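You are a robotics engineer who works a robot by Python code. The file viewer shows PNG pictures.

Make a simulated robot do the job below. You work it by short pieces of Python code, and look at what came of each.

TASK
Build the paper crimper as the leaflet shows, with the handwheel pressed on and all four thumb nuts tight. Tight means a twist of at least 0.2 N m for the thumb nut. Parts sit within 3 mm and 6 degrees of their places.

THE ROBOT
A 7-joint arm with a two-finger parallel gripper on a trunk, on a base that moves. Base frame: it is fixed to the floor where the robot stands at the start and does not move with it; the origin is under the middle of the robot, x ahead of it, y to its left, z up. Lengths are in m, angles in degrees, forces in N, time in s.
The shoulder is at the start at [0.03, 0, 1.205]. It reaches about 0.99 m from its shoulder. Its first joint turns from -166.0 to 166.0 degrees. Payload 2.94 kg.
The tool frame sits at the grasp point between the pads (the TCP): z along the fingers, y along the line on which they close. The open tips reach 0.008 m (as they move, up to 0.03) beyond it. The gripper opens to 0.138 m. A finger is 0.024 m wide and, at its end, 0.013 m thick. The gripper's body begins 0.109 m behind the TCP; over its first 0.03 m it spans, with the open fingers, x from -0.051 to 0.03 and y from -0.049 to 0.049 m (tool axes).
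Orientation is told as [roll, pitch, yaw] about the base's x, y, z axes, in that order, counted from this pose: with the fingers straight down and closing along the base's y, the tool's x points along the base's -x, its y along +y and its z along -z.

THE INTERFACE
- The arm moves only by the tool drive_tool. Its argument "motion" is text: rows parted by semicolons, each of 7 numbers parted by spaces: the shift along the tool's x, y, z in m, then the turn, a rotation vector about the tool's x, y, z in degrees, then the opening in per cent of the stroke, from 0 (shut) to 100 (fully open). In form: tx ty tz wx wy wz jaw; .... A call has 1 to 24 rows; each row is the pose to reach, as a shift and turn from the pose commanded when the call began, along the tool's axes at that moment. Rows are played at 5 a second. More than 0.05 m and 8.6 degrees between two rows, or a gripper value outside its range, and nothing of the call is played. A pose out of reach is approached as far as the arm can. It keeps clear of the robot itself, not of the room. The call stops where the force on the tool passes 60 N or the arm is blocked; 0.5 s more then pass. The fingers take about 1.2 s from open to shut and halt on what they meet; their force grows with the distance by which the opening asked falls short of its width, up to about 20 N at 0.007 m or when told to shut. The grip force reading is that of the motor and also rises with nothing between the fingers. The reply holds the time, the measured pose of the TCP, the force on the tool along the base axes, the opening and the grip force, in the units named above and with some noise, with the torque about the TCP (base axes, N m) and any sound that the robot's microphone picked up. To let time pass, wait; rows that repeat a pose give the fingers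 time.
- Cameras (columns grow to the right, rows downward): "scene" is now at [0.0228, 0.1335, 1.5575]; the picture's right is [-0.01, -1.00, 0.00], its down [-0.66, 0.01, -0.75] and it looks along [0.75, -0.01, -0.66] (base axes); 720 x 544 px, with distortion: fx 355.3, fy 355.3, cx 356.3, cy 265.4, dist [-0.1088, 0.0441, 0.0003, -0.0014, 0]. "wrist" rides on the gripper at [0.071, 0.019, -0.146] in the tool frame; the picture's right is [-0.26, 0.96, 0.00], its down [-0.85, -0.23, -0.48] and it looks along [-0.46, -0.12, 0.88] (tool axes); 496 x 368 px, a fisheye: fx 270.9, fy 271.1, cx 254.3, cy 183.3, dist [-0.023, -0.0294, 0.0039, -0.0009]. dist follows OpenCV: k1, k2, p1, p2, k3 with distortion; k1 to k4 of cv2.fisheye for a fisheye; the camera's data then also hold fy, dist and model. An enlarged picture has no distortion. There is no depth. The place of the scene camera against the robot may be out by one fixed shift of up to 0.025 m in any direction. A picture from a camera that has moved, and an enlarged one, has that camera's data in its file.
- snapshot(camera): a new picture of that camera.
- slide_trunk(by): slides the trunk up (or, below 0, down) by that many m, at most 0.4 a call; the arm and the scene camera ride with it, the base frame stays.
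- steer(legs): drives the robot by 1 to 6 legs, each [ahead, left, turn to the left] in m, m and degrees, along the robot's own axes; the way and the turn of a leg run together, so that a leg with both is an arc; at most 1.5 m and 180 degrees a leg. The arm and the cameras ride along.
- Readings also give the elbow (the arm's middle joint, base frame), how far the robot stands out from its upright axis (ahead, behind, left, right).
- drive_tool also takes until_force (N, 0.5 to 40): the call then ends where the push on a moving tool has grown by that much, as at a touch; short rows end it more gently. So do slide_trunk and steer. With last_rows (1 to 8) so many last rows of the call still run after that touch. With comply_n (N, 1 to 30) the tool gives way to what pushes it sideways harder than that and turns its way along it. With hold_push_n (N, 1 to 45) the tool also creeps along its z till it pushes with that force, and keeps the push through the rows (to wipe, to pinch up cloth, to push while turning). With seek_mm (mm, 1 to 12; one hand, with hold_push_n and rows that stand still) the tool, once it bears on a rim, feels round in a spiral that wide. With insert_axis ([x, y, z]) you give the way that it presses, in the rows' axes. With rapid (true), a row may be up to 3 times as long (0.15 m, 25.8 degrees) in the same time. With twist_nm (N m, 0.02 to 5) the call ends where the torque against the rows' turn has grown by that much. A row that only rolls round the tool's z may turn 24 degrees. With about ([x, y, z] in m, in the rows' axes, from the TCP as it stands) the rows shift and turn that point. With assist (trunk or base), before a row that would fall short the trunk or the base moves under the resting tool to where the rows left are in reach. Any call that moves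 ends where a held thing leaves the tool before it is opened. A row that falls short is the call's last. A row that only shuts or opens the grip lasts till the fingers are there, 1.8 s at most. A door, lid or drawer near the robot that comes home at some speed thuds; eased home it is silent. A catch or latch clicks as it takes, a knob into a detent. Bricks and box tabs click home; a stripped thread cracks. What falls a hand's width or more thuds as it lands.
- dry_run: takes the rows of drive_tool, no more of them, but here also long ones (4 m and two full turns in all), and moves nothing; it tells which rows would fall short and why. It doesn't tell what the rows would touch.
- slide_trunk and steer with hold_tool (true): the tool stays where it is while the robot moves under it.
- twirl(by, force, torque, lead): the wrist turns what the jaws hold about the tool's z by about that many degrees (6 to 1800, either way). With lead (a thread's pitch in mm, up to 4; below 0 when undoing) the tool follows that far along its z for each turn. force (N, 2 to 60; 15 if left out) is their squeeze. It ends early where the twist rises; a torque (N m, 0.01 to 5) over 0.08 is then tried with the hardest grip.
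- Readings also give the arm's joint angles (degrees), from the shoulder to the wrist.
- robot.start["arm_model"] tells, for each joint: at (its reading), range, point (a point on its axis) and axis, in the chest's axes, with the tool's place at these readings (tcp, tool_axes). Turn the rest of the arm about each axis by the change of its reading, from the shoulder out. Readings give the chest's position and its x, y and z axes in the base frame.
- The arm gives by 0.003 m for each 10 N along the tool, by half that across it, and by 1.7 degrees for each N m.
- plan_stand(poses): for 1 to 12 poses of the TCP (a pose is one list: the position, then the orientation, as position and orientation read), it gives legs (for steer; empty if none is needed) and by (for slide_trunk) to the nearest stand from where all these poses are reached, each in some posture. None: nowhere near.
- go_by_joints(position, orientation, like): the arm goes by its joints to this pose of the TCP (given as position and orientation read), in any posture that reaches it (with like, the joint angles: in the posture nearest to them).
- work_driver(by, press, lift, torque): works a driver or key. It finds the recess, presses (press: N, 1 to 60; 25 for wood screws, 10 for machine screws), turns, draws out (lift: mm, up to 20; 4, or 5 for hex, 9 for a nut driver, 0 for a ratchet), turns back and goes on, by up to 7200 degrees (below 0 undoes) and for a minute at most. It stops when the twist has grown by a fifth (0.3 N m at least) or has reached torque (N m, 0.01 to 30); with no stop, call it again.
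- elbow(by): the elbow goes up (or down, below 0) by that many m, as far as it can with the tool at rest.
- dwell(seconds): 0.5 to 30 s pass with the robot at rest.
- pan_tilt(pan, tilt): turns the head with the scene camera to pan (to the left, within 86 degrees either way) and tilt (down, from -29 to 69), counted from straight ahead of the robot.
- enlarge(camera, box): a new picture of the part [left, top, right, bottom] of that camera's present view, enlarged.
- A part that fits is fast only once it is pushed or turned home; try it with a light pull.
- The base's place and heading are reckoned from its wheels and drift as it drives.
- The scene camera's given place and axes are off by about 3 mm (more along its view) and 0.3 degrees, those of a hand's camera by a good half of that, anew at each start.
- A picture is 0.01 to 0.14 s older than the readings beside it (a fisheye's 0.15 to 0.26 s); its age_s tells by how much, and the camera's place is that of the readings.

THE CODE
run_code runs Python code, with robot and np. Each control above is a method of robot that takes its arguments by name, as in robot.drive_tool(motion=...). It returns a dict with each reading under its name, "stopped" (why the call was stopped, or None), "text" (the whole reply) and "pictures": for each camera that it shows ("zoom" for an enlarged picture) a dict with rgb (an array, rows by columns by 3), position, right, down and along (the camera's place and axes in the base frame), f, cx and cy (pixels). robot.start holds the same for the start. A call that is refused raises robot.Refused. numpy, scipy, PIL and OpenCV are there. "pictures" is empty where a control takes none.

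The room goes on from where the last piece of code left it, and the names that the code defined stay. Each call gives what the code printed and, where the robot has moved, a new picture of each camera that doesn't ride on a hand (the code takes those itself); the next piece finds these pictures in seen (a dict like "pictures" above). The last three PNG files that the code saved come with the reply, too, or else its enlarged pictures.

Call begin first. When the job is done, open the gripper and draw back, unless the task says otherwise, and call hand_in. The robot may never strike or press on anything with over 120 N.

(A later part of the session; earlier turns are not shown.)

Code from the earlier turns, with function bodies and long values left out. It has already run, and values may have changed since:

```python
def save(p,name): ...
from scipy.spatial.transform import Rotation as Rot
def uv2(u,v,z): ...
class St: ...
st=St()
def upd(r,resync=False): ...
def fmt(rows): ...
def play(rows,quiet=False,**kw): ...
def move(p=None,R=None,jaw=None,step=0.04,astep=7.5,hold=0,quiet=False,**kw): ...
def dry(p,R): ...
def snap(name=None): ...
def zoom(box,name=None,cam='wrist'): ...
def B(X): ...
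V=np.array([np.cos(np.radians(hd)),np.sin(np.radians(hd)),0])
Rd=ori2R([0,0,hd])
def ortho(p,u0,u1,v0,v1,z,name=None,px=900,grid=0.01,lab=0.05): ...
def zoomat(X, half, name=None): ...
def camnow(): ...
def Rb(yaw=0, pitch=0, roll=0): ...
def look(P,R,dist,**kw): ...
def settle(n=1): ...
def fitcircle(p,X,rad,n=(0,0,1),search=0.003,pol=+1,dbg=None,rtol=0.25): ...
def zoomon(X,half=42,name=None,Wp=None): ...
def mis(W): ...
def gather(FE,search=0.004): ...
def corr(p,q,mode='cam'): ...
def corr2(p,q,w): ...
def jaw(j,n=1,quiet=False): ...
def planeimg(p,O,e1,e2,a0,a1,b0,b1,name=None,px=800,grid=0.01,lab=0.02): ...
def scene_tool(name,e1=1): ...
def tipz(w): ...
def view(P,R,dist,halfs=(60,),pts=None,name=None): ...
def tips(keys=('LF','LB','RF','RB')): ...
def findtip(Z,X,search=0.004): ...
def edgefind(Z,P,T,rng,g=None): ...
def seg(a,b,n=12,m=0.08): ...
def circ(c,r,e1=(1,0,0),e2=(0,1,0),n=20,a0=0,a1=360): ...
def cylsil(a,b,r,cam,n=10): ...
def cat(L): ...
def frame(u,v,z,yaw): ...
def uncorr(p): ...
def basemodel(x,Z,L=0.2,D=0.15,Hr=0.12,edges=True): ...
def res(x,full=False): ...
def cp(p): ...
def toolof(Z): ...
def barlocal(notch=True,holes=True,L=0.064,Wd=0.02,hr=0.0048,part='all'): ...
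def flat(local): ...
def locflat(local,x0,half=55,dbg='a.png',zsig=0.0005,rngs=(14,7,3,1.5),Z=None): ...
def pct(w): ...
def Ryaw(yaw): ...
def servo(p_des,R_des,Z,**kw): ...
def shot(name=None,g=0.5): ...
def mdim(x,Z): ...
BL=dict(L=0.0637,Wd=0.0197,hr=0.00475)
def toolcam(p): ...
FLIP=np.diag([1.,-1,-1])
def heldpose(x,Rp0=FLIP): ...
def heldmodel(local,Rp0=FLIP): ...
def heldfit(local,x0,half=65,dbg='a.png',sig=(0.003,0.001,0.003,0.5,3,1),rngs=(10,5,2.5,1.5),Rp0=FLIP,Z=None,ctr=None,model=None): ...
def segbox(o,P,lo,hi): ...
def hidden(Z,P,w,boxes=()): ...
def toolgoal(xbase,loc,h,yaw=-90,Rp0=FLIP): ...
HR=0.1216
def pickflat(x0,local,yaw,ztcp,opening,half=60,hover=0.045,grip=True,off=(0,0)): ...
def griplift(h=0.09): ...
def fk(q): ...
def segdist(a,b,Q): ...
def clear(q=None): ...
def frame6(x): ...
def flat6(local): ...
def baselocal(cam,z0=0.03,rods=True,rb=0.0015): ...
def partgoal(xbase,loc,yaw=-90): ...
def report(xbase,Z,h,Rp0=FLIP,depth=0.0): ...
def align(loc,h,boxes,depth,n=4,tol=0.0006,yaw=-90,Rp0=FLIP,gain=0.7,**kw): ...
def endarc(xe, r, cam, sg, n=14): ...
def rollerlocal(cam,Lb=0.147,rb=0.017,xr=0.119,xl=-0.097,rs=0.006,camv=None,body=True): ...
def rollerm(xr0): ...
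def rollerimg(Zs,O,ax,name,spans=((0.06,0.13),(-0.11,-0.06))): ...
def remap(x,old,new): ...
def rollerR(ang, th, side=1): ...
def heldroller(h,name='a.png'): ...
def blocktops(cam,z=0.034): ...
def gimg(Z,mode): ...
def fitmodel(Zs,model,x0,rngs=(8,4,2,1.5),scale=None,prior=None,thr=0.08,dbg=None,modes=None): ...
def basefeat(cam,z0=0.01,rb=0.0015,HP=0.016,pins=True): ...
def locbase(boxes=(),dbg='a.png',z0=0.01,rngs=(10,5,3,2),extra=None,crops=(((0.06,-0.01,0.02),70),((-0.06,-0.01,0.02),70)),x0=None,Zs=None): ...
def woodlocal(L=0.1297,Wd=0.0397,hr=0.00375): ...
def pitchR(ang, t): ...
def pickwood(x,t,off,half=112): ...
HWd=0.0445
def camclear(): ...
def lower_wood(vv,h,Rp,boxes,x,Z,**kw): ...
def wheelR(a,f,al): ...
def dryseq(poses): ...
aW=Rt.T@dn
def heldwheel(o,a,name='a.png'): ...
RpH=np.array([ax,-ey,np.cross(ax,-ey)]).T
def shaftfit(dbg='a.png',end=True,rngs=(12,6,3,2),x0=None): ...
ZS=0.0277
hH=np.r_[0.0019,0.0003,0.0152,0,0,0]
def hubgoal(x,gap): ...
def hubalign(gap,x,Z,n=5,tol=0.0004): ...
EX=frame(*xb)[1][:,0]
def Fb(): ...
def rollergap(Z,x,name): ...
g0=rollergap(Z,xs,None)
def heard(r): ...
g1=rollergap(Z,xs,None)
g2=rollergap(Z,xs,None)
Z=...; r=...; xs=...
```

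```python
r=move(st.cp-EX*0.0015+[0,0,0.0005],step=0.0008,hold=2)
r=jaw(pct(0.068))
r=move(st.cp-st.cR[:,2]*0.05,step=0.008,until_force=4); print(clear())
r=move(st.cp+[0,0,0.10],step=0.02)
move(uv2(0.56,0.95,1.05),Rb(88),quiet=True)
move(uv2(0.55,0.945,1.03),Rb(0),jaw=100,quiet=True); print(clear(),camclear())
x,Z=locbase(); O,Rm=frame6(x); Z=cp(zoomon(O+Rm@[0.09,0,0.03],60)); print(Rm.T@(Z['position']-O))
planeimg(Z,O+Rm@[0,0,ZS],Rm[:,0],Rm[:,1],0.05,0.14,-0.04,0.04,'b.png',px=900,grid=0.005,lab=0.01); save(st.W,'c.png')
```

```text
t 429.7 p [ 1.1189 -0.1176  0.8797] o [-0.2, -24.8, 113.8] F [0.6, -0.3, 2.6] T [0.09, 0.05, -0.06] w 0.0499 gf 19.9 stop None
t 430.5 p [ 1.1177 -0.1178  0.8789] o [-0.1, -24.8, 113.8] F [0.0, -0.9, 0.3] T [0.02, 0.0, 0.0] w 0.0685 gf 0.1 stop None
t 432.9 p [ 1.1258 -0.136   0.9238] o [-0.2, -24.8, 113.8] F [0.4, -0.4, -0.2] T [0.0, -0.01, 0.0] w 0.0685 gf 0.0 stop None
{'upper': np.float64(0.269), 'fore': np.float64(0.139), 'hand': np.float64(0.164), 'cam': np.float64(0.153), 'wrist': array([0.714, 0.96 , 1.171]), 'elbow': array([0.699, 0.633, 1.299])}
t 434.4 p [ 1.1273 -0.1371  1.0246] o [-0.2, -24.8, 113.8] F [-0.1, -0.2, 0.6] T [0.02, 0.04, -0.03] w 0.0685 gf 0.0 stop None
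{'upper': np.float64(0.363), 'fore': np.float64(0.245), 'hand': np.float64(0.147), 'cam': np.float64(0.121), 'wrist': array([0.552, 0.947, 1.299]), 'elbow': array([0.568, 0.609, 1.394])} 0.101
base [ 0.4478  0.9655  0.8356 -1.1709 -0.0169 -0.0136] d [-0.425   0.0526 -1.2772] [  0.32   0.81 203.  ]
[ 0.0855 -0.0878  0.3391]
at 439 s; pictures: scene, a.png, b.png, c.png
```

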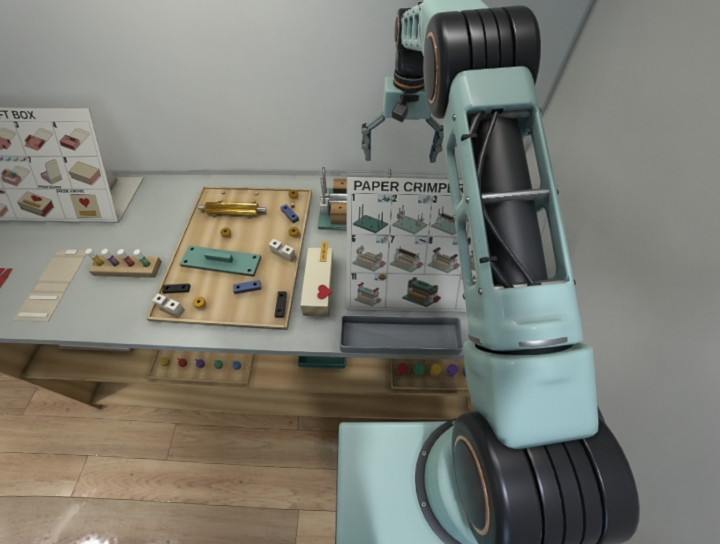

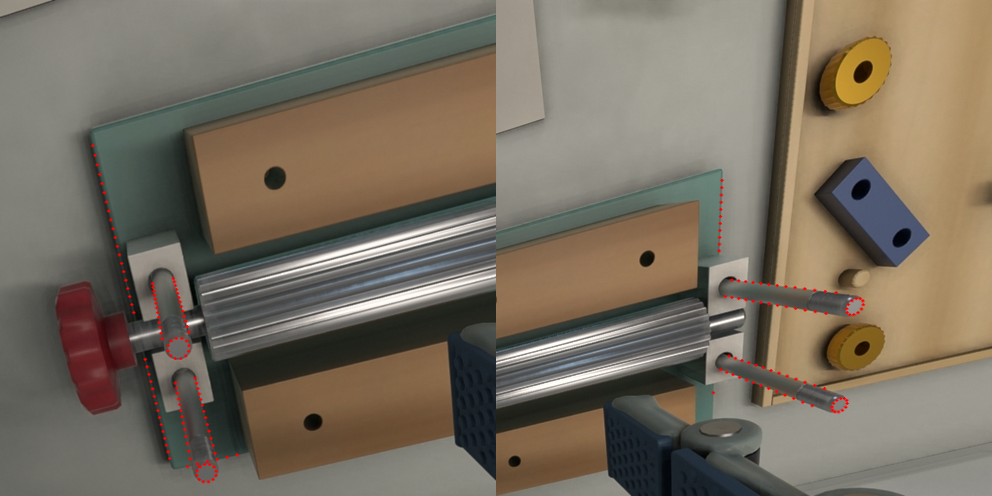

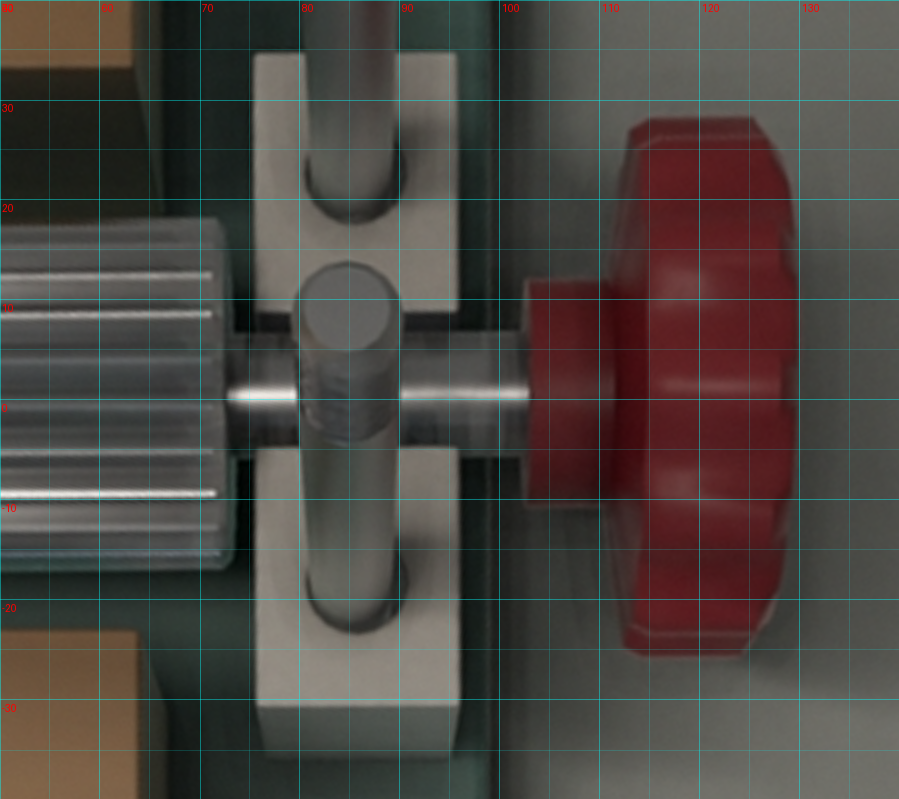

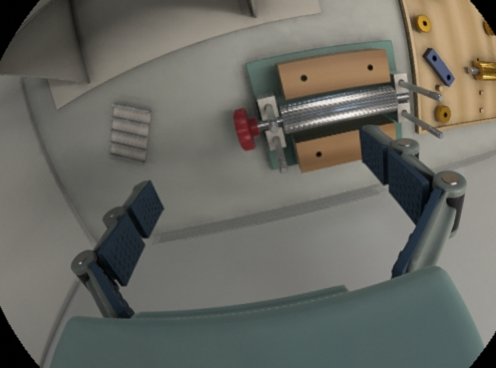

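```python
move(uv2(0.52,0.93,1.16),Rd,jaw=pct(0.06),quiet=True); move(uv2(0.48,0.78,1.16),quiet=True)
r=upd(robot.steer(legs=[[0.003,0.165,0]]),True); xy=r['robot x, y, heading']; print(r['stopped'],xy,B([xy[0],xy[1],0]),B(r['chest position']))
move(uv2(0.40,0.93,1.14),Rd,quiet=True); move(uv2(0.45,0.96,1.03),Rd,jaw=100,quiet=True)
st.obst.append(((0.102,-0.027,0.0),(0.128,0.027,0.055)))
x,Z=locbase(rngs=(18,9,4,2)); xb=np.r_[x[:2],0.8366,x[3]]; print(clear())
for sx in(-1,1):
    O,Rm=frame(*xb); print(dry(O+Rm@[sx*0.085,0.02,0.165],Rd)[:80],dry(O+Rm@[sx*0.085,0.02,0.125],Rd)[:80])
```

```text
None [0.4239, -0.2899, 26.2] [0.4419 0.2617 0.    ] [0.4417 0.2614 1.2265]
base [ 0.4471  0.966   0.8364 -1.2483 -0.0466 -0.0492] d [-1.0707  0.6258 -0.5317] [  0.24   0.87 188.  ]
{'upper': np.float64(0.347), 'fore': np.float64(0.246), 'hand': np.float64(0.158), 'cam': np.float64(0.13), 'wrist': array([0.448, 0.961, 1.301]), 'elbow': array([0.434, 0.619, 1.38 ])}
every row is in reach every row is in reach
every row is in reach every row is in reach
at 447 s; pictures: scene, a.png
```

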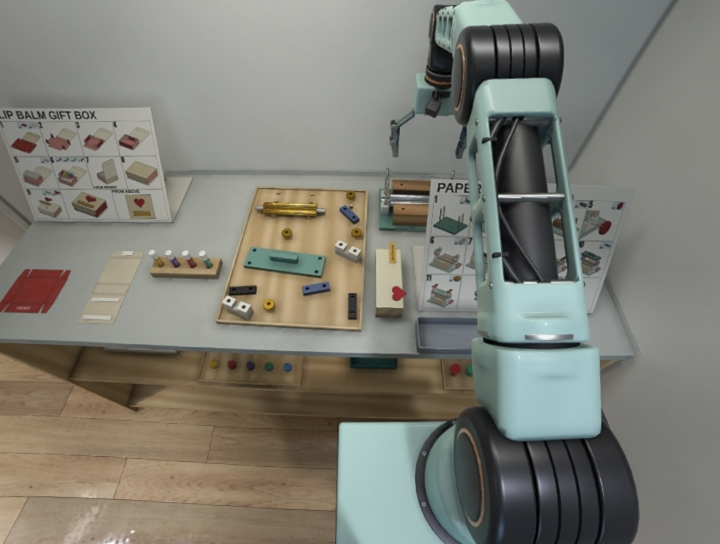

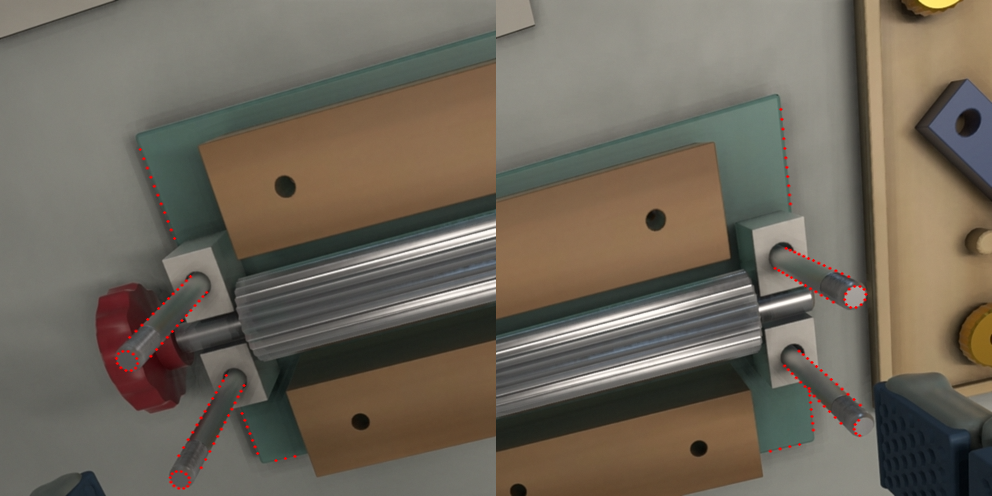

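```python
def woodtops(cam):
    Ls=[]
    for s in(1,-1):
        for sx in(1,-1): Ls.append(circ((sx*0.04,s*0.046,HWd),0.00375,n=8))
    return cat(Ls)
def tobase(pg,Rg):
    b=B(pg); z=max(1.04,b[2]+0.03)
    move(np.r_[st.cp[:2],max(st.cp[2],0.99)],quiet=True)
    move(uv2(0.28,0.88,z),Rg,quiet=True); move(uv2(0.36,0.945,z),quiet=True); move(uv2(b[0],b[1],z),step=0.03,quiet=True); move(pg,Rg,step=0.012,quiet=True)
def fetchbar(x0,local,ztcp,opening=0.032,height=0.034,**kw):
    move(uv2(0.30,0.90,1.03),Rd,jaw=pct(opening),quiet=True)
    x,Z,r=pickflat(x0,local,90,ztcp,opening,**kw)
    if r['stopped']: return None
    pt,Rt=toolof(Z); h=np.r_[Rt.T@(frame(*x)[0]-pt),0,0,0]; h[1]=0.0003
    griplift(0.11)
    h,Z=heldfit(local,h,dbg='b.png',sig=(0.002,0.001,0.002,0.5,1.0,1),rngs=(8,4,2,1.5)); return h
def threadbar(sx,h,height,zfinal,n=4):
    boxes=[((-0.033,-0.011,h[2]-0.001),(0.033,0.011,h[2]+height+0.001))]
    pg,Rg=toolgoal(xb,(sx*0.085,0,HR+height+0.012),h); tobase(pg,Rg)
    x,Z,pos=align((sx*0.085,0,HR+height+0.004),h,boxes,height,n=n)
    r=move(st.cp+[0,0,-(pos[2]-HR+0.008)],step=0.0015,until_force=3)
    x,Z=locbase(boxes); pos,Rw=report(x,Z,h,depth=height); print(Fb())
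    if r['stopped']: return False
    if pos[2]-zfinal>0.007:
        r=move(st.cp+[0,0,-(pos[2]-zfinal-0.005)],step=0.004,until_force=5)
        x,Z=locbase(boxes); pos,Rw=report(x,Z,h,depth=height); print(Fb())
        if r['stopped']: return False
    r=move(st.cp+[0,0,-(pos[2]-zfinal)-0.004],step=0.001,until_force=3)
    x,Z=locbase(boxes); pos,Rw=report(x,Z,h,depth=height); print(Fb(),clear(),heard(r))
    return abs(pos[2]-zfinal)<0.002
hD=fetchbar([0.267,0.804,0.8628,-28.6],barlocal(**BL),0.012)
```

```text
fit [  0.2655   0.8033   0.8629 -28.6383] [  0.24   0.82 100.  ]
fit [  0.2646   0.803    0.8628 -28.5853] [  0.26   0.79 100.  ]
t 455.6 p [0.8398 0.0993 0.8756] o [0.1, -0.1, 86.4] F [0.5, -0.3, -0.5] T [-0.04, 0.02, -0.02] w 0.0321 gf 0.2 stop None
fit [  0.2654   0.8032   0.863  -28.5422] [  0.38   0.69 100.  ]
tcp in part mm [-0.208  -0.8556 12.5281] [ 0.018  -0.0625 -0.0387]
t 456.9 p [0.8399 0.0994 0.8758] o [0.2, -0.1, 86.4] F [0.2, 0.8, 0.8] T [0.0, -0.02, 0.01] w 0.0204 gf 19.5 stop None
t 459.5 p [0.8404 0.0995 0.9841] o [0.1, -0.2, 86.4] F [-0.6, -0.3, -1.7] T [-0.03, -0.02, -0.04] w 0.0204 gf 19.5 stop None
held [ 0.5024  0.3152 11.8639] [0.0532 0.2658 0.5728] [ 0.3   0.79 96.  ]
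at 460 s; pictures: scene, a.png, b.png
```

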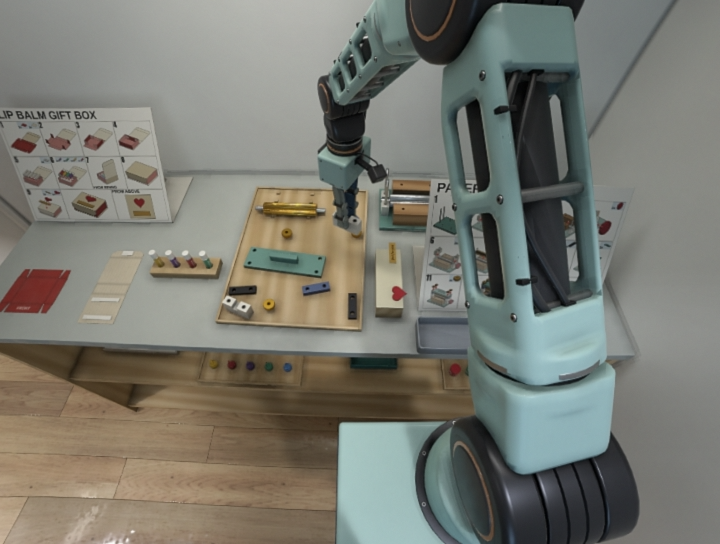

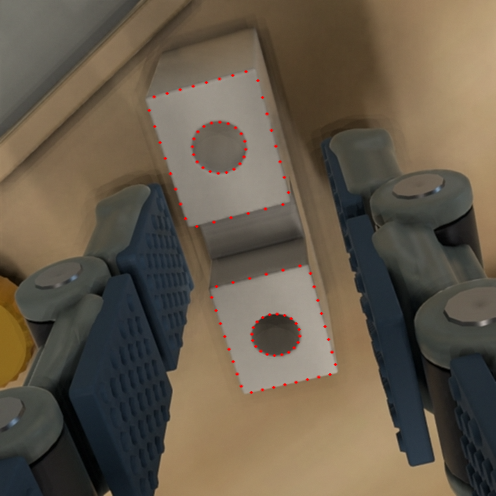

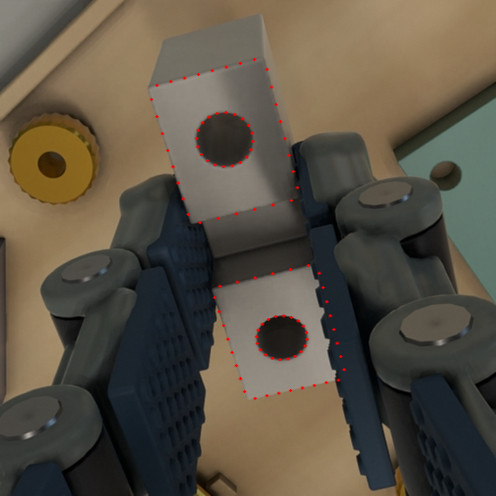

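```python
ok=threadbar(-1,hD,0.034,0.0342); print(ok)
```

```text
base [ 0.4468  0.9661  0.836  -1.2968  0.0333 -0.0718] d [-0.3698  0.0492 -0.5554] [  0.18   0.9  158.  ]
part in base mm [-83.9485  -0.102  133.8319] rpy [ -0.158    0.0179 -89.9636]
base [ 0.4467  0.9654  0.8363 -1.2846 -0.0023 -0.0932] d [-0.3821 -0.6216 -0.3176] [  0.17   0.88 154.  ]
part in base mm [-85.1697   0.2241 125.7744] rpy [ -0.1563  -0.0194 -90.004 ]
t 469.7 p [1.0304 0.0822 0.997 ] o [0.0, -0.2, 24.3] F [-0.2, -0.5, -0.8] T [0.01, -0.01, -0.03] w 0.0204 gf 19.9 stop None
base [ 0.4476  0.9659  0.8362 -1.2785 -0.037  -0.0797] d [ 0.459  -0.0926 -0.3895] [  0.14   0.92 150.  ]
part in base mm [-86.5748  -0.0887 114.653 ] rpy [ -0.0903   0.0245 -90.0388]
[ 0.03 -0.18 -0.41]
!! stopped in row 6: the force on the tool changed by as much as was asked; the commanded pose now lies on the row's line, as far along as the tool got []
t 471.8 p [1.03   0.0821 0.9836] o [0.0, -0.2, 24.3] F [0.3, 0.5, 0.6] T [-0.02, 0.01, 0.01] w 0.0204 gf 20.1 stop stopped in row 6: the force on the tool changed by as much as was asked; the commanded pose now lies on the row's line, as far along as the tool got
base [ 0.447   0.9661  0.8357 -1.3547 -0.0278 -0.0812] d [-0.0869  0.0889 -0.9313] [  0.16   0.95 145.  ]
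part in base mm [-85.9655  -1.0584 102.2393] rpy [ -0.0839   0.0275 -90.0089]
[-0.11  0.33  0.33]
False
at 472 s; pictures: scene, a.png
```

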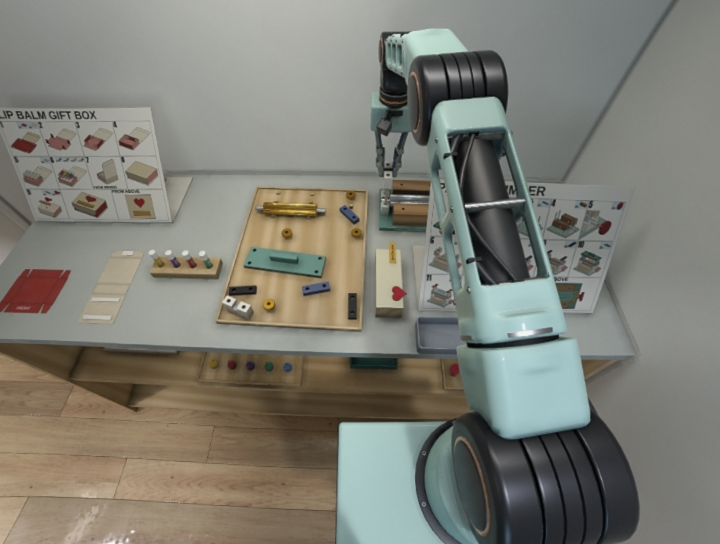

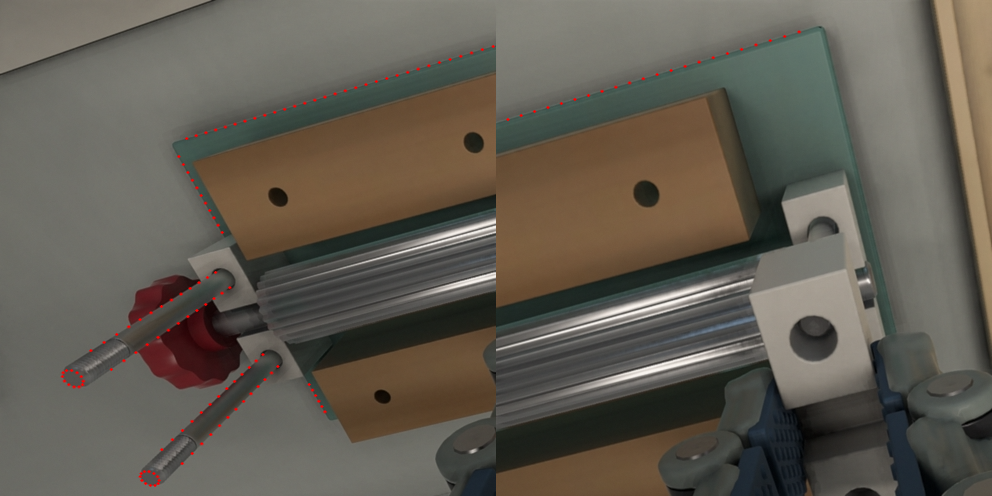

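```python
def godown(loc,h,height,zfinal,boxes,yaw=-90,Rp0=FLIP,tries=6,**kw):
    for i in range(tries):
        x,Z=locbase(boxes,**kw); pos,Rw=report(x,Z,h,Rp0,depth=height); print(Fb())
        if i>0 and r['stopped'] and pos[2]-zfinal<0.0022: return True
        e=np.array([loc[0]-pos[0],loc[1]-pos[1],0]); d=frame(*xb)[1]@e*0.8
        if np.linalg.norm(e)>0.0005: move(st.cp+d+([0,0,0.0005] if i==0 or r['stopped'] else 0),step=0.001,hold=1,quiet=True)
        if pos[2]-zfinal>0.009: r=move(st.cp+[0,0,-(pos[2]-zfinal-0.005)],step=0.003,until_force=4)
        else: r=move(st.cp+[0,0,-(pos[2]-zfinal)-0.004],step=0.001,until_force=3)
    return False
def barboxes(h,height): return [((-0.033,-0.011,h[2]-0.001),(0.033,0.011,h[2]+height+0.001))]
ok=godown((-0.085,0),hD,0.034,0.0342,barboxes(hD,0.034)); print(ok)
```

```text
base [ 0.447   0.9661  0.8357 -1.3542 -0.0285 -0.0721] d [-0.0859  0.0931 -0.9222] [  0.16   0.94 145.  ]
part in base mm [-85.9828  -1.0642 102.2168] rpy [ -0.0845   0.0188 -90.0109]
[-0.09  0.67  0.18]
!! stopped in row 18: the force on the tool changed by as much as was asked; the commanded pose now lies on the row's line, as far along as the tool got []
t 477.6 p [1.0309 0.0814 0.9369] o [0.0, -0.1, 24.3] F [0.0, -0.1, -0.6] T [0.0, 0.01, 0.0] w 0.0204 gf 20.2 stop stopped in row 18: the force on the tool changed by as much as was asked; the commanded pose now lies on the row's line, as far along as the tool got
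base [ 0.4464  0.9654  0.8359 -1.3573  0.0128  0.0226] d [-0.7644 -0.6537 -0.7251] [  0.21   0.94 123.  ]
part in base mm [-84.7849   0.4168  55.3352] rpy [ -0.2388  -0.0487 -89.925 ]
[-0.04 -2.23 -0.29]
t 479.7 p [1.0314 0.0805 0.9231] o [0.0, -0.1, 24.3] F [-2.9, -1.9, 1.1] T [-0.01, 0.06, 0.02] w 0.0204 gf 19.8 stop None
base [ 0.447   0.9653  0.8364 -1.3363  0.0391 -0.0554] d [-0.0915 -0.7132 -0.2092] [  0.19   0.88 115.  ]
part in base mm [-84.6133   0.4999  40.0736] rpy [ -0.2901  -0.0796 -89.9631]
[ 0.16 -3.53  0.67]
!! stopped in row 9: the force on the tool changed by as much as was asked; the commanded pose now lies on the row's line, as far along as the tool got []
t 482.9 p [1.0308 0.0809 0.9181] o [0.0, -0.2, 24.3] F [0.3, -0.5, 1.1] T [-0.02, -0.01, 0.0] w 0.0204 gf 20.8 stop stopped in row 9: the force on the tool changed by as much as was asked; the commanded pose now lies on the row's line, as far along as the tool got
base [ 0.4458  0.9653  0.836  -1.3638  0.075  -0.0631] d [-1.3381 -0.6765 -0.6165] [  0.19   0.89 116.  ]
part in base mm [-84.9225   0.4551  35.2183] rpy [ -0.1894   0.0015 -89.9938]
[ 0.09 -0.24  0.11]
True
at 483 s; pictures: scene, a.png
```

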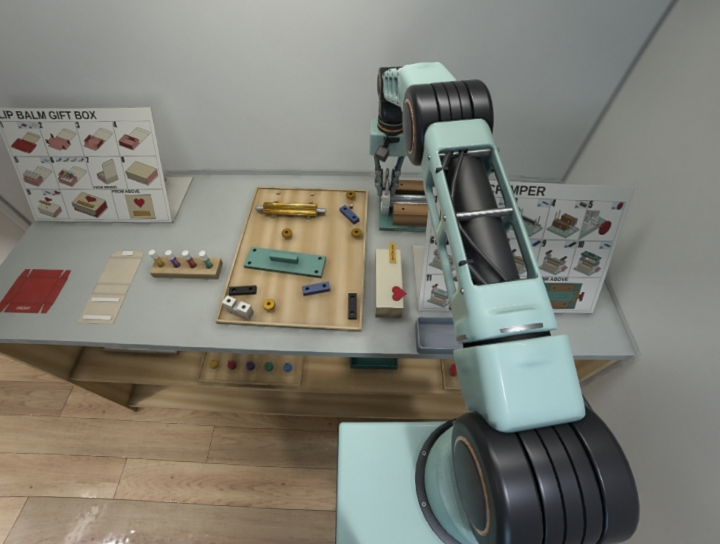

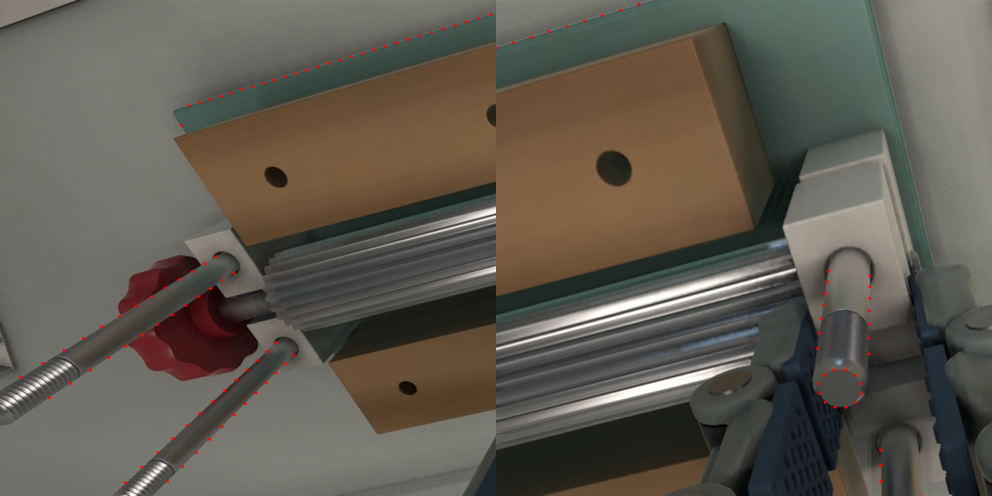

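```python
def release_up(w=0.030,ztop=1.012):
    jaw(pct(w)); r=move(np.r_[st.cp[:2],ztop],step=0.012,until_force=5); return r
release_up()
st.obst.append(((-0.097,-0.034,0),(-0.073,0.034,0.070)))
xb=np.array([0.4468,0.9657,0.8362,-1.32])
hA=fetchbar([0.024,0.644,0.8628,-21.7],barlocal(**BL),0.0155)
```

```text
t 483.9 p [1.0301 0.0818 0.9171] o [0.0, -0.3, 24.2] F [-0.1, 0.2, -0.3] T [-0.02, -0.01, 0.02] w 0.0299 gf 0.1 stop None
t 488.1 p [1.0324 0.0818 1.011 ] o [0.0, -0.3, 24.2] F [-1.8, -0.7, 0.3] T [-0.01, -0.02, 0.02] w 0.0299 gf 0.2 stop None
fit [  0.0231   0.6431   0.8629 -21.7975] [ 0.54  0.52 61.  ]
fit [  0.0234   0.642    0.8629 -21.7119] [ 0.68  0.52 60.  ]
t 495.8 p [0.5938 0.2507 0.8792] o [0.0, 0.0, 93.3] F [0.5, -0.5, 0.6] T [0.01, -0.01, -0.02] w 0.0318 gf 0.1 stop None
fit [  0.022   0.641   0.863 -21.485] [  0.33   0.67 100.  ]
tcp in part mm [ 0.9278  2.7747 16.5876] [-0.0082  0.0787 -0.2114]
t 497.2 p [0.5939 0.2507 0.8796] o [0.0, -0.1, 93.3] F [0.4, 0.0, -0.1] T [0.0, -0.01, -0.01] w 0.02 gf 20.0 stop None
t 499.8 p [0.5938 0.2502 0.9863] o [0.0, -0.1, 93.3] F [0.2, -0.1, -0.4] T [-0.03, 0.0, -0.02] w 0.02 gf 20.0 stop None
held [-0.3551  0.1664 15.5776] [-0.0379  0.0221  0.0775] [ 0.22  0.78 94.  ]
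at 500 s; pictures: scene, a.png, b.png
```

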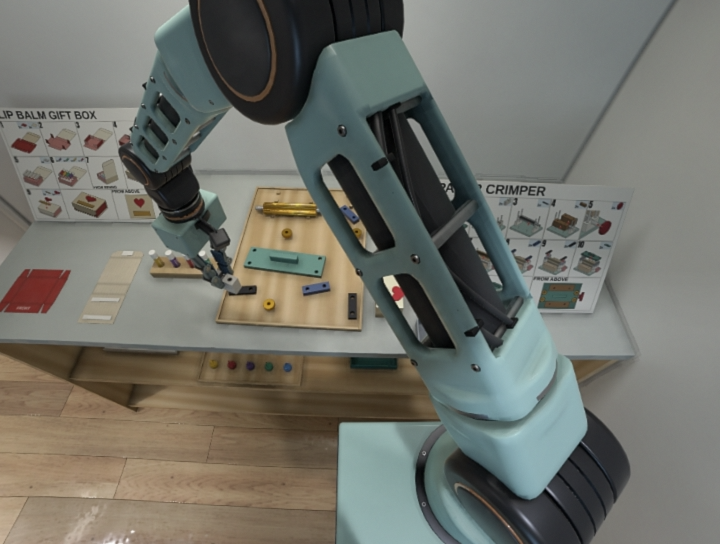

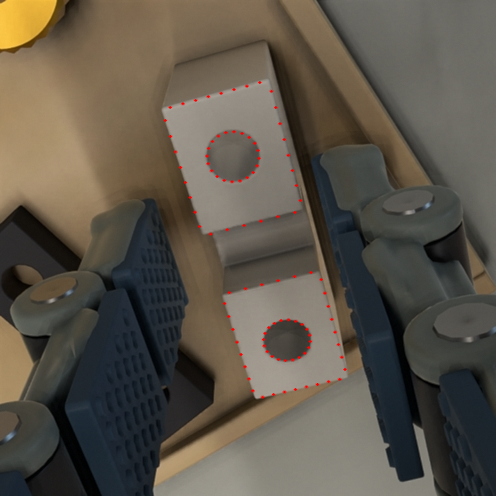

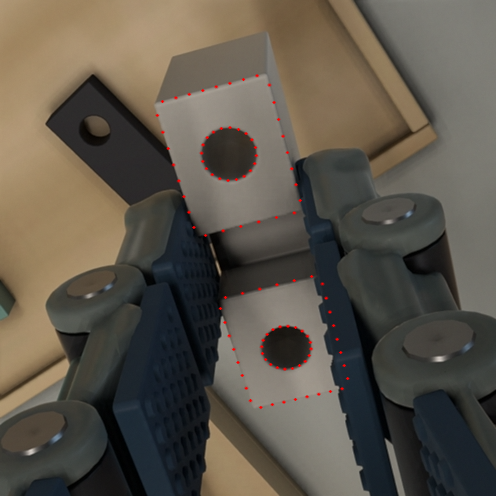

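```python
def threadbar(sx,h,height,zfinal,n=4):
    boxes=barboxes(h,height)
    pg,Rg=toolgoal(xb,(sx*0.085,0,HR+height+0.012),h); tobase(pg,Rg)
    x,Z,pos=align((sx*0.085,0,HR+height+0.004),h,boxes,height,n=n)
    r=move(st.cp+[0,0,-(pos[2]-HR+0.006)],step=0.0015,until_force=3)
    if r['stopped']:
        x,Z=locbase(boxes); pos,Rw=report(x,Z,h,depth=height); print(Fb()); return False
    return godown((sx*0.085,0),h,height,zfinal,boxes)
ok=threadbar(1,hA,0.034,0.0342); print(ok,clear())
```

```text
base [ 0.4466  0.9663  0.8364 -1.2955 -0.002   0.0389] d [-0.2238  0.5619  0.2175] [  0.17   0.88 141.  ]
part in base mm [ 86.2122  -2.0368 136.3566] rpy [  0.2134  -0.0519 -90.1266]
base [ 0.4471  0.9666  0.8357 -1.3046 -0.0307  0.0614] d [ 0.283   0.9159 -0.5282] [  0.17   0.85 135.  ]
part in base mm [ 85.1933   0.114  125.5706] rpy [  0.1864  -0.0374 -90.1269]
t 510.6 p [ 1.0979 -0.0746  1.001 ] o [-0.1, -0.3, 23.7] F [-0.3, 0.0, -1.3] T [-0.02, 0.02, 0.01] w 0.02 gf 19.6 stop None
base [ 0.4462  0.9661  0.8361 -1.2436 -0.0023  0.0413] d [-0.6178  0.3737 -0.0907] [  0.17   0.85 129.  ]
part in base mm [ 85.3469  -0.2677 115.5083] rpy [  0.1768  -0.0775 -90.1302]
[ 0.41  0.14 -0.69]
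t 517.2 p [ 1.098  -0.0744  0.9253] o [-0.1, -0.3, 23.7] F [-0.1, -0.5, -0.5] T [0.0, 0.01, 0.02] w 0.02 gf 19.6 stop None
base [ 0.4463  0.9658  0.836  -1.2857 -0.0524 -0.0196] d [-0.4966  0.0691 -0.1993] [  0.23   0.78 123.  ]
part in base mm [84.9445 -0.0955 39.0153] rpy [  0.2407   0.0062 -90.1475]
[-0.14  0.1  -0.71]
!! stopped in row 7: the force on the tool changed by as much as was asked; the commanded pose now lies on the row's line, as far along as the tool got []
t 519.6 p [ 1.0977 -0.076   0.9221] o [-0.1, -0.3, 23.7] F [0.3, -0.4, 0.9] T [-0.04, 0.04, 0.02] w 0.02 gf 19.8 stop stopped in row 7: the force on the tool changed by as much as was asked; the commanded pose now lies on the row's line, as far along as the tool got
base [ 0.4457  0.9667  0.8338 -1.245  -0.0694 -0.2059] d [-1.0673  1.0297 -2.4323] [  0.29   0.69 121.  ]
part in base mm [85.1484 -0.4548 37.8817] rpy [  0.179    0.1352 -90.1615]
[-0.19 -0.35  0.11]
!! stopped in row 4: the force on the tool changed by as much as was asked; the commanded pose now lies on the row's line, as far along as the tool got []
t 521.5 p [ 1.0987 -0.0745  0.9204] o [-0.1, -0.2, 23.6] F [-0.2, -0.1, 0.5] T [-0.02, -0.03, 0.0] w 0.02 gf 19.4 stop stopped in row 4: the force on the tool changed by as much as was asked; the commanded pose now lies on the row's line, as far along as the tool got
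base [ 0.4464  0.9662  0.8351 -1.2771 -0.009   0.0005] d [-0.3762  0.4666 -1.1118] [  0.23   0.8  122.  ]
part in base mm [85.2771  0.0487 35.6919] rpy [  0.1703  -0.0127 -90.1382]
[ 0.44 -0.54 -0.26]
True {'upper': np.float64(0.285), 'fore': np.float64(0.158), 'hand': np.float64(0.162), 'cam': np.float64(0.082), 'wrist': array([0.532, 0.963, 1.193]), 'elbow': array([0.481, 0.639, 1.32 ])}
at 522 s; pictures: scene, a.png
```

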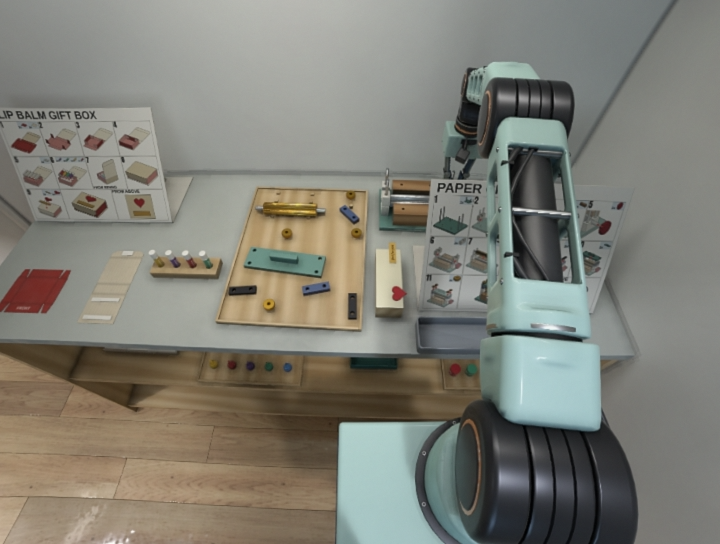

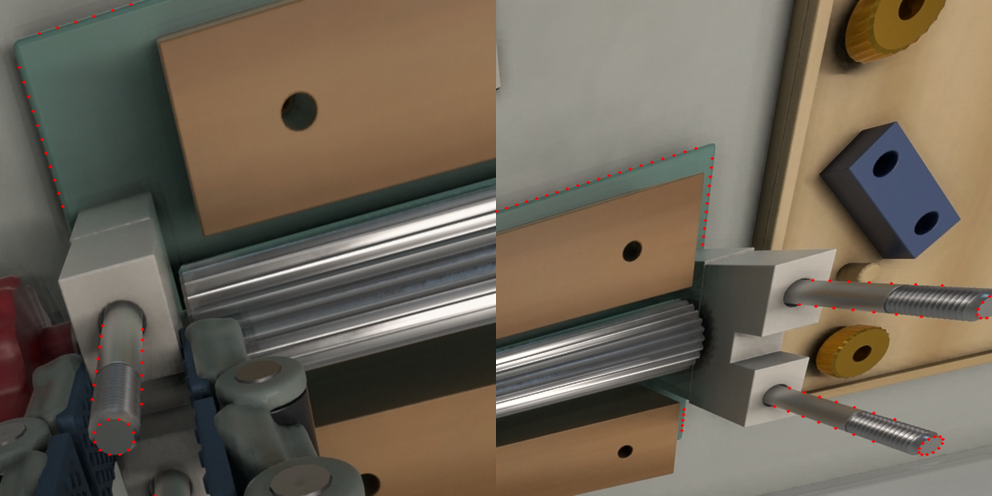

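```python
release_up(0.027,1.015)
st.obst.append(((0.073,-0.034,0),(0.097,0.034,0.070)))
xG=np.array([0.1045,0.9465,0.846,-2.3]); TH=12
O,Rm=frame(*xG); Rg=rollerR(xG[3],TH)
move(uv2(0.40,0.94,1.04),Rb(20),jaw=pct(0.044),quiet=True); move(uv2(0.25,0.90,1.03),Rb(70),quiet=True)
print(dry(O-Rg[:,2]*0.021,Rg))
move(O-Rg[:,2]*0.12,Rg,quiet=True)
move(O-Rg[:,2]*0.06,Rg,step=0.015); shot()
RZ=[cp(zoomon(O+Rm[:,0]*0.085,62)),cp(zoomon(O-Rm[:,0]*0.075,62))]
rollerimg(RZ,O,Rm[:,0],'a.png',spans=((0.05,0.11),(-0.11,-0.06))); save(st.W,'b.png')
pt,Rt=toolof(RZ[0]); print(Rg.T@(pt-O)*1000,np.degrees(Rot.from_matrix(Rg.T@Rt).as_rotvec()),st.r['joint angles'])
```

```text
t 522.6 p [ 1.0983 -0.0747  0.9204] o [-0.1, -0.3, 23.7] F [0.5, 0.5, -0.6] T [-0.01, 0.03, 0.02] w 0.0265 gf 0.1 stop None
t 526.8 p [ 1.0984 -0.0757  1.016 ] o [-0.1, -0.3, 23.7] F [-0.2, -0.3, 0.4] T [0.0, -0.03, 0.02] w 0.0265 gf 0.0 stop None
every row is in reach
t 532.6 p [0.8897 0.3013 0.9053] o [-11.9, 0.0, 112.5] F [0.0, 0.1, 1.1] T [-0.02, -0.02, 0.0] w 0.0434 gf 0.0 stop None
[ -0.8392   0.5567 -61.1181] [-0.0453 -0.0227  0.2023] [-25.1, 71.7, 9.7, 47.0, -19.2, 52.6, -48.5]
at 533 s; pictures: scene, a.png, b.png
```

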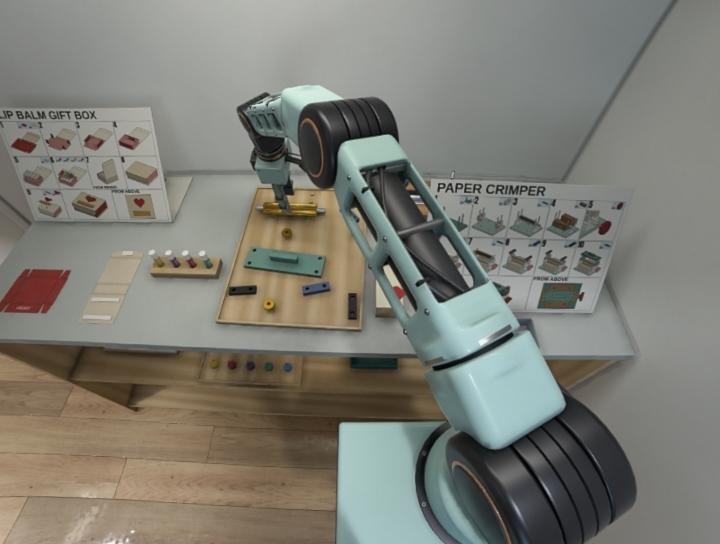

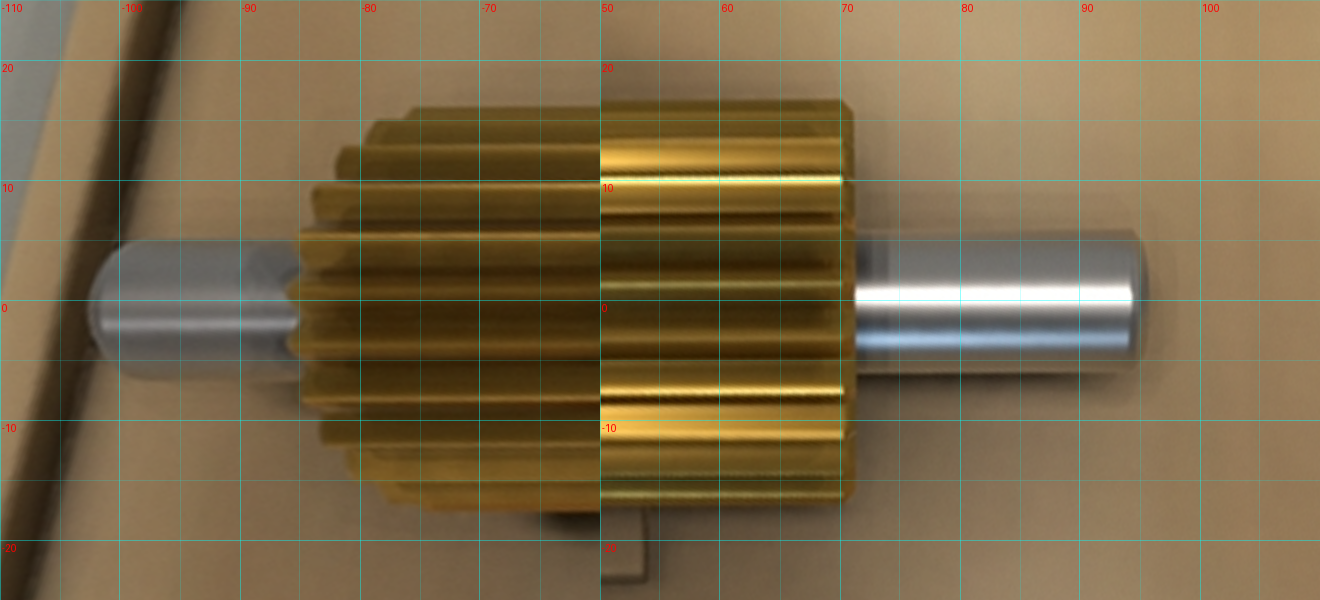

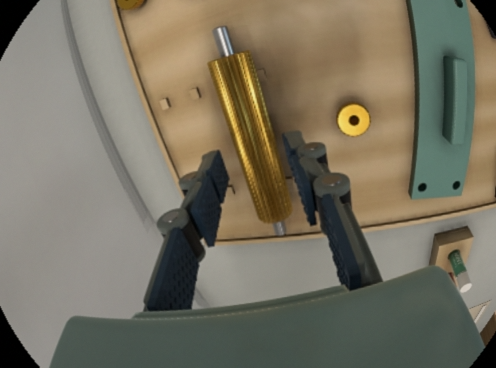

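```python
xG=np.array([0.1032,0.9461,0.846,-2.08]); O,Rm=frame(*xG); Rg=rollerR(xG[3],TH)
servo(O-Rg[:,2]*0.05,Rg,RZ[0],step=0.01); shot(); Z=cp(zoomon(O,60))
r=servo(O-Rg[:,2]*0.022,Rg,Z,step=0.004,until_force=4); shot(); Z=cp(zoomon(O,60))
pt,Rt=toolof(Z); e=Rg.T@(pt-O); print(e*1000,st.r['mean force'])
if not r['stopped'] and abs(e[1])<0.002:
    jaw(0,quiet=True); jaw(0)
    r=move(st.cp+[0,0,0.012],step=0.002); r=upd(robot.dwell(seconds=1.5)); print(r['mean force'],r['wrist_torque'],r['gripper_width'])
    shot(); hG=np.array([-e[0],0,-e[2],0,0,0]); o=hG[:3]
    HZ=[toolcam(cp(zoomon(st.p+st.R@(o+[a,0,0]),hh))) for a,hh in((0.085,70),(-0.075,62))]; rollerimg(HZ,o,np.array([1.,0,0]),'a.png',spans=((0.05,0.11),(-0.11,-0.06)))
```

```text
t 533.8 p [0.891  0.3015 0.8967] o [-11.9, -0.1, 112.9] F [0.2, -0.9, -0.4] T [0.0, 0.02, 0.01] w 0.0434 gf 0.0 stop None
t 536.3 p [0.8961 0.3066 0.8662] o [-11.8, -0.1, 112.9] F [-0.4, 0.3, -0.1] T [-0.01, -0.01, -0.03] w 0.0434 gf 0.0 stop None
[ -1.4251   0.2868 -20.9348] [0.39, -0.26, 0.1]
t 538.1 p [0.8962 0.3065 0.8664] o [-11.9, -0.2, 112.9] F [-0.3, 0.0, 0.0] T [0.03, 0.01, -0.01] w 0.0328 gf 20.1 stop None
t 539.5 p [0.8984 0.3055 0.8794] o [-11.8, -0.2, 112.9] F [-0.5, -0.2, -4.0] T [0.03, 0.0, -0.03] w 0.0328 gf 20.0 stop None
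[0.04, -0.07, -3.52] [0.0, 0.03, 0.01] 0.0328
at 542 s; pictures: scene, a.png
```

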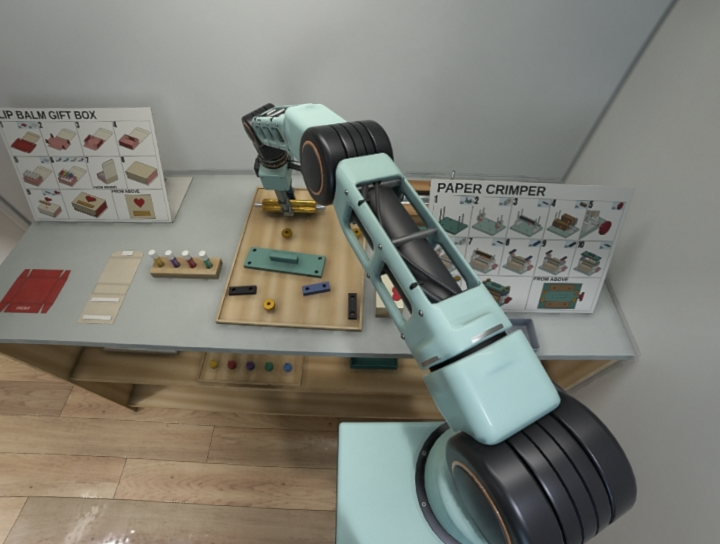

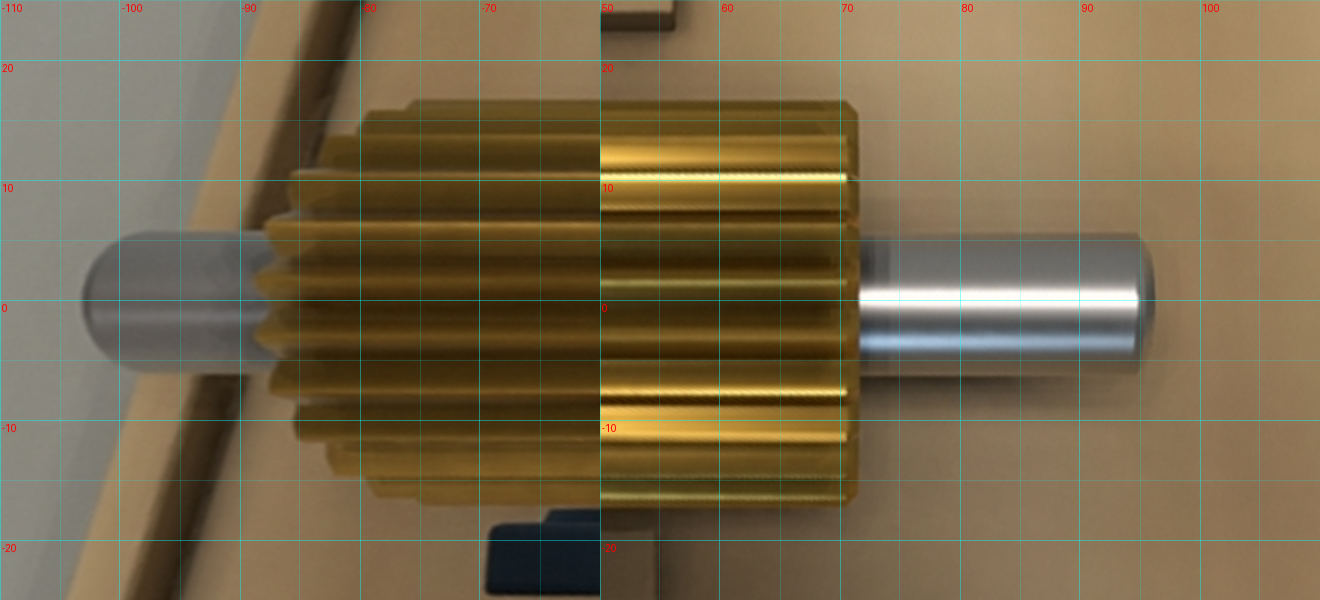

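```python
RpG=rollerR(0,5).T@frame(0,0,0,0)[1]; hG=np.array([0.0004,0.0002,0.021,0,0,0])
WH4=[(-0.0406,0.0462),(0.0395,0.0466),(-0.040,-0.0461),(0.0402,-0.0463)]
def woodtops(cam): return cat([circ((a,b,HWd),0.00375,n=12) for a,b in WH4])
move(st.cp+[0,0,0.05]-V*0.01,step=0.01,quiet=True)
move(uv2(0.14,0.92,1.03),step=0.02,quiet=True)
pg,Rg=toolgoal(xb,(0,0,HR+0.017+0.025),hG,0,RpG); print(B(pg),dry(pg,Rg))
move(uv2(0.28,0.95,1.025),step=0.025,quiet=True); move(pg,Rg,step=0.025); print(clear())
boxG=[((-0.074,-0.018,0.003),(0.074,0.018,0.039)),((-0.098,-0.007,0.014),(0.098,0.007,0.028))]
x,Z=locbase(boxG,extra=woodtops); report(x,Z,hG,RpG)
pg,Rg=toolgoal(x,(0,0,0.095),hG,0,RpG); r=servo(pg,Rg,Z,step=0.006,until_force=4)
x,Z,pos=align((0,0,0.092),hG,boxG,0.0,yaw=0,Rp0=RpG,n=3,extra=woodtops)
o,Rp=heldpose(hG,RpG); HZ=[toolcam(cp(zoomon(st.p+st.R@(o+Rp[:,0]*a),hh))) for a,hh in((0.085,70),(-0.075,62))]; rollerimg(HZ,o,Rp[:,0],'b.png',spans=((0.05,0.11),(-0.11,-0.06)))
```

```text
[0.4464 0.9641 1.0207] every row is in reach
t 548.3 p [1.0635 0.0032 1.019 ] o [-5.3, -0.1, 113.6] F [0.9, -0.1, -3.9] T [-0.03, -0.01, 0.0] w 0.0328 gf 19.7 stop None
{'upper': np.float64(0.37), 'fore': np.float64(0.237), 'hand': np.float64(0.155), 'cam': np.float64(0.156), 'wrist': array([0.445, 0.94 , 1.29 ]), 'elbow': array([0.472, 0.607, 1.4  ])}
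base [ 0.4473  0.9658  0.8361 -1.3567  0.0871 -0.0294] d [ 0.5054  0.0937 -0.0652] [  0.13   0.92 120.  ]
part in base mm [ -0.1665   1.1292 162.2495] rpy [0.1866 0.1162 0.0052]
t 552.0 p [1.0614 0.0028 0.9522] o [-5.2, -0.1, 113.6] F [-0.7, 0.3, -2.7] T [0.04, 0.0, 0.0] w 0.0328 gf 20.0 stop None
base [ 0.4469  0.9671  0.8354 -1.5914  0.0868 -0.0151] d [ 0.0885  1.4234 -0.7599] [  0.82   0.49 127.  ]
part in base mm [-0.1978 -2.3282 95.7183] rpy [0.1423 0.0912 0.2553]
base [ 0.4461  0.9668  0.8354 -1.7929  0.2283 -0.0759] d [-0.6604  1.0733 -0.8205] [  0.75   0.48 127.  ]
part in base mm [ 0.681  -0.0787 93.5711] rpy [-0.3685 -0.1363  0.3909]
base [ 0.4469  0.9672  0.8352 -1.727   0.238  -0.0556] d [ 0.0808  1.5187 -0.9947] [  0.78   0.44 122.  ]
part in base mm [-0.2389  0.3651 91.904 ] rpy [ 0.0631 -0.1292 -0.079 ]
at 555 s; pictures: scene, a.png, b.png
```

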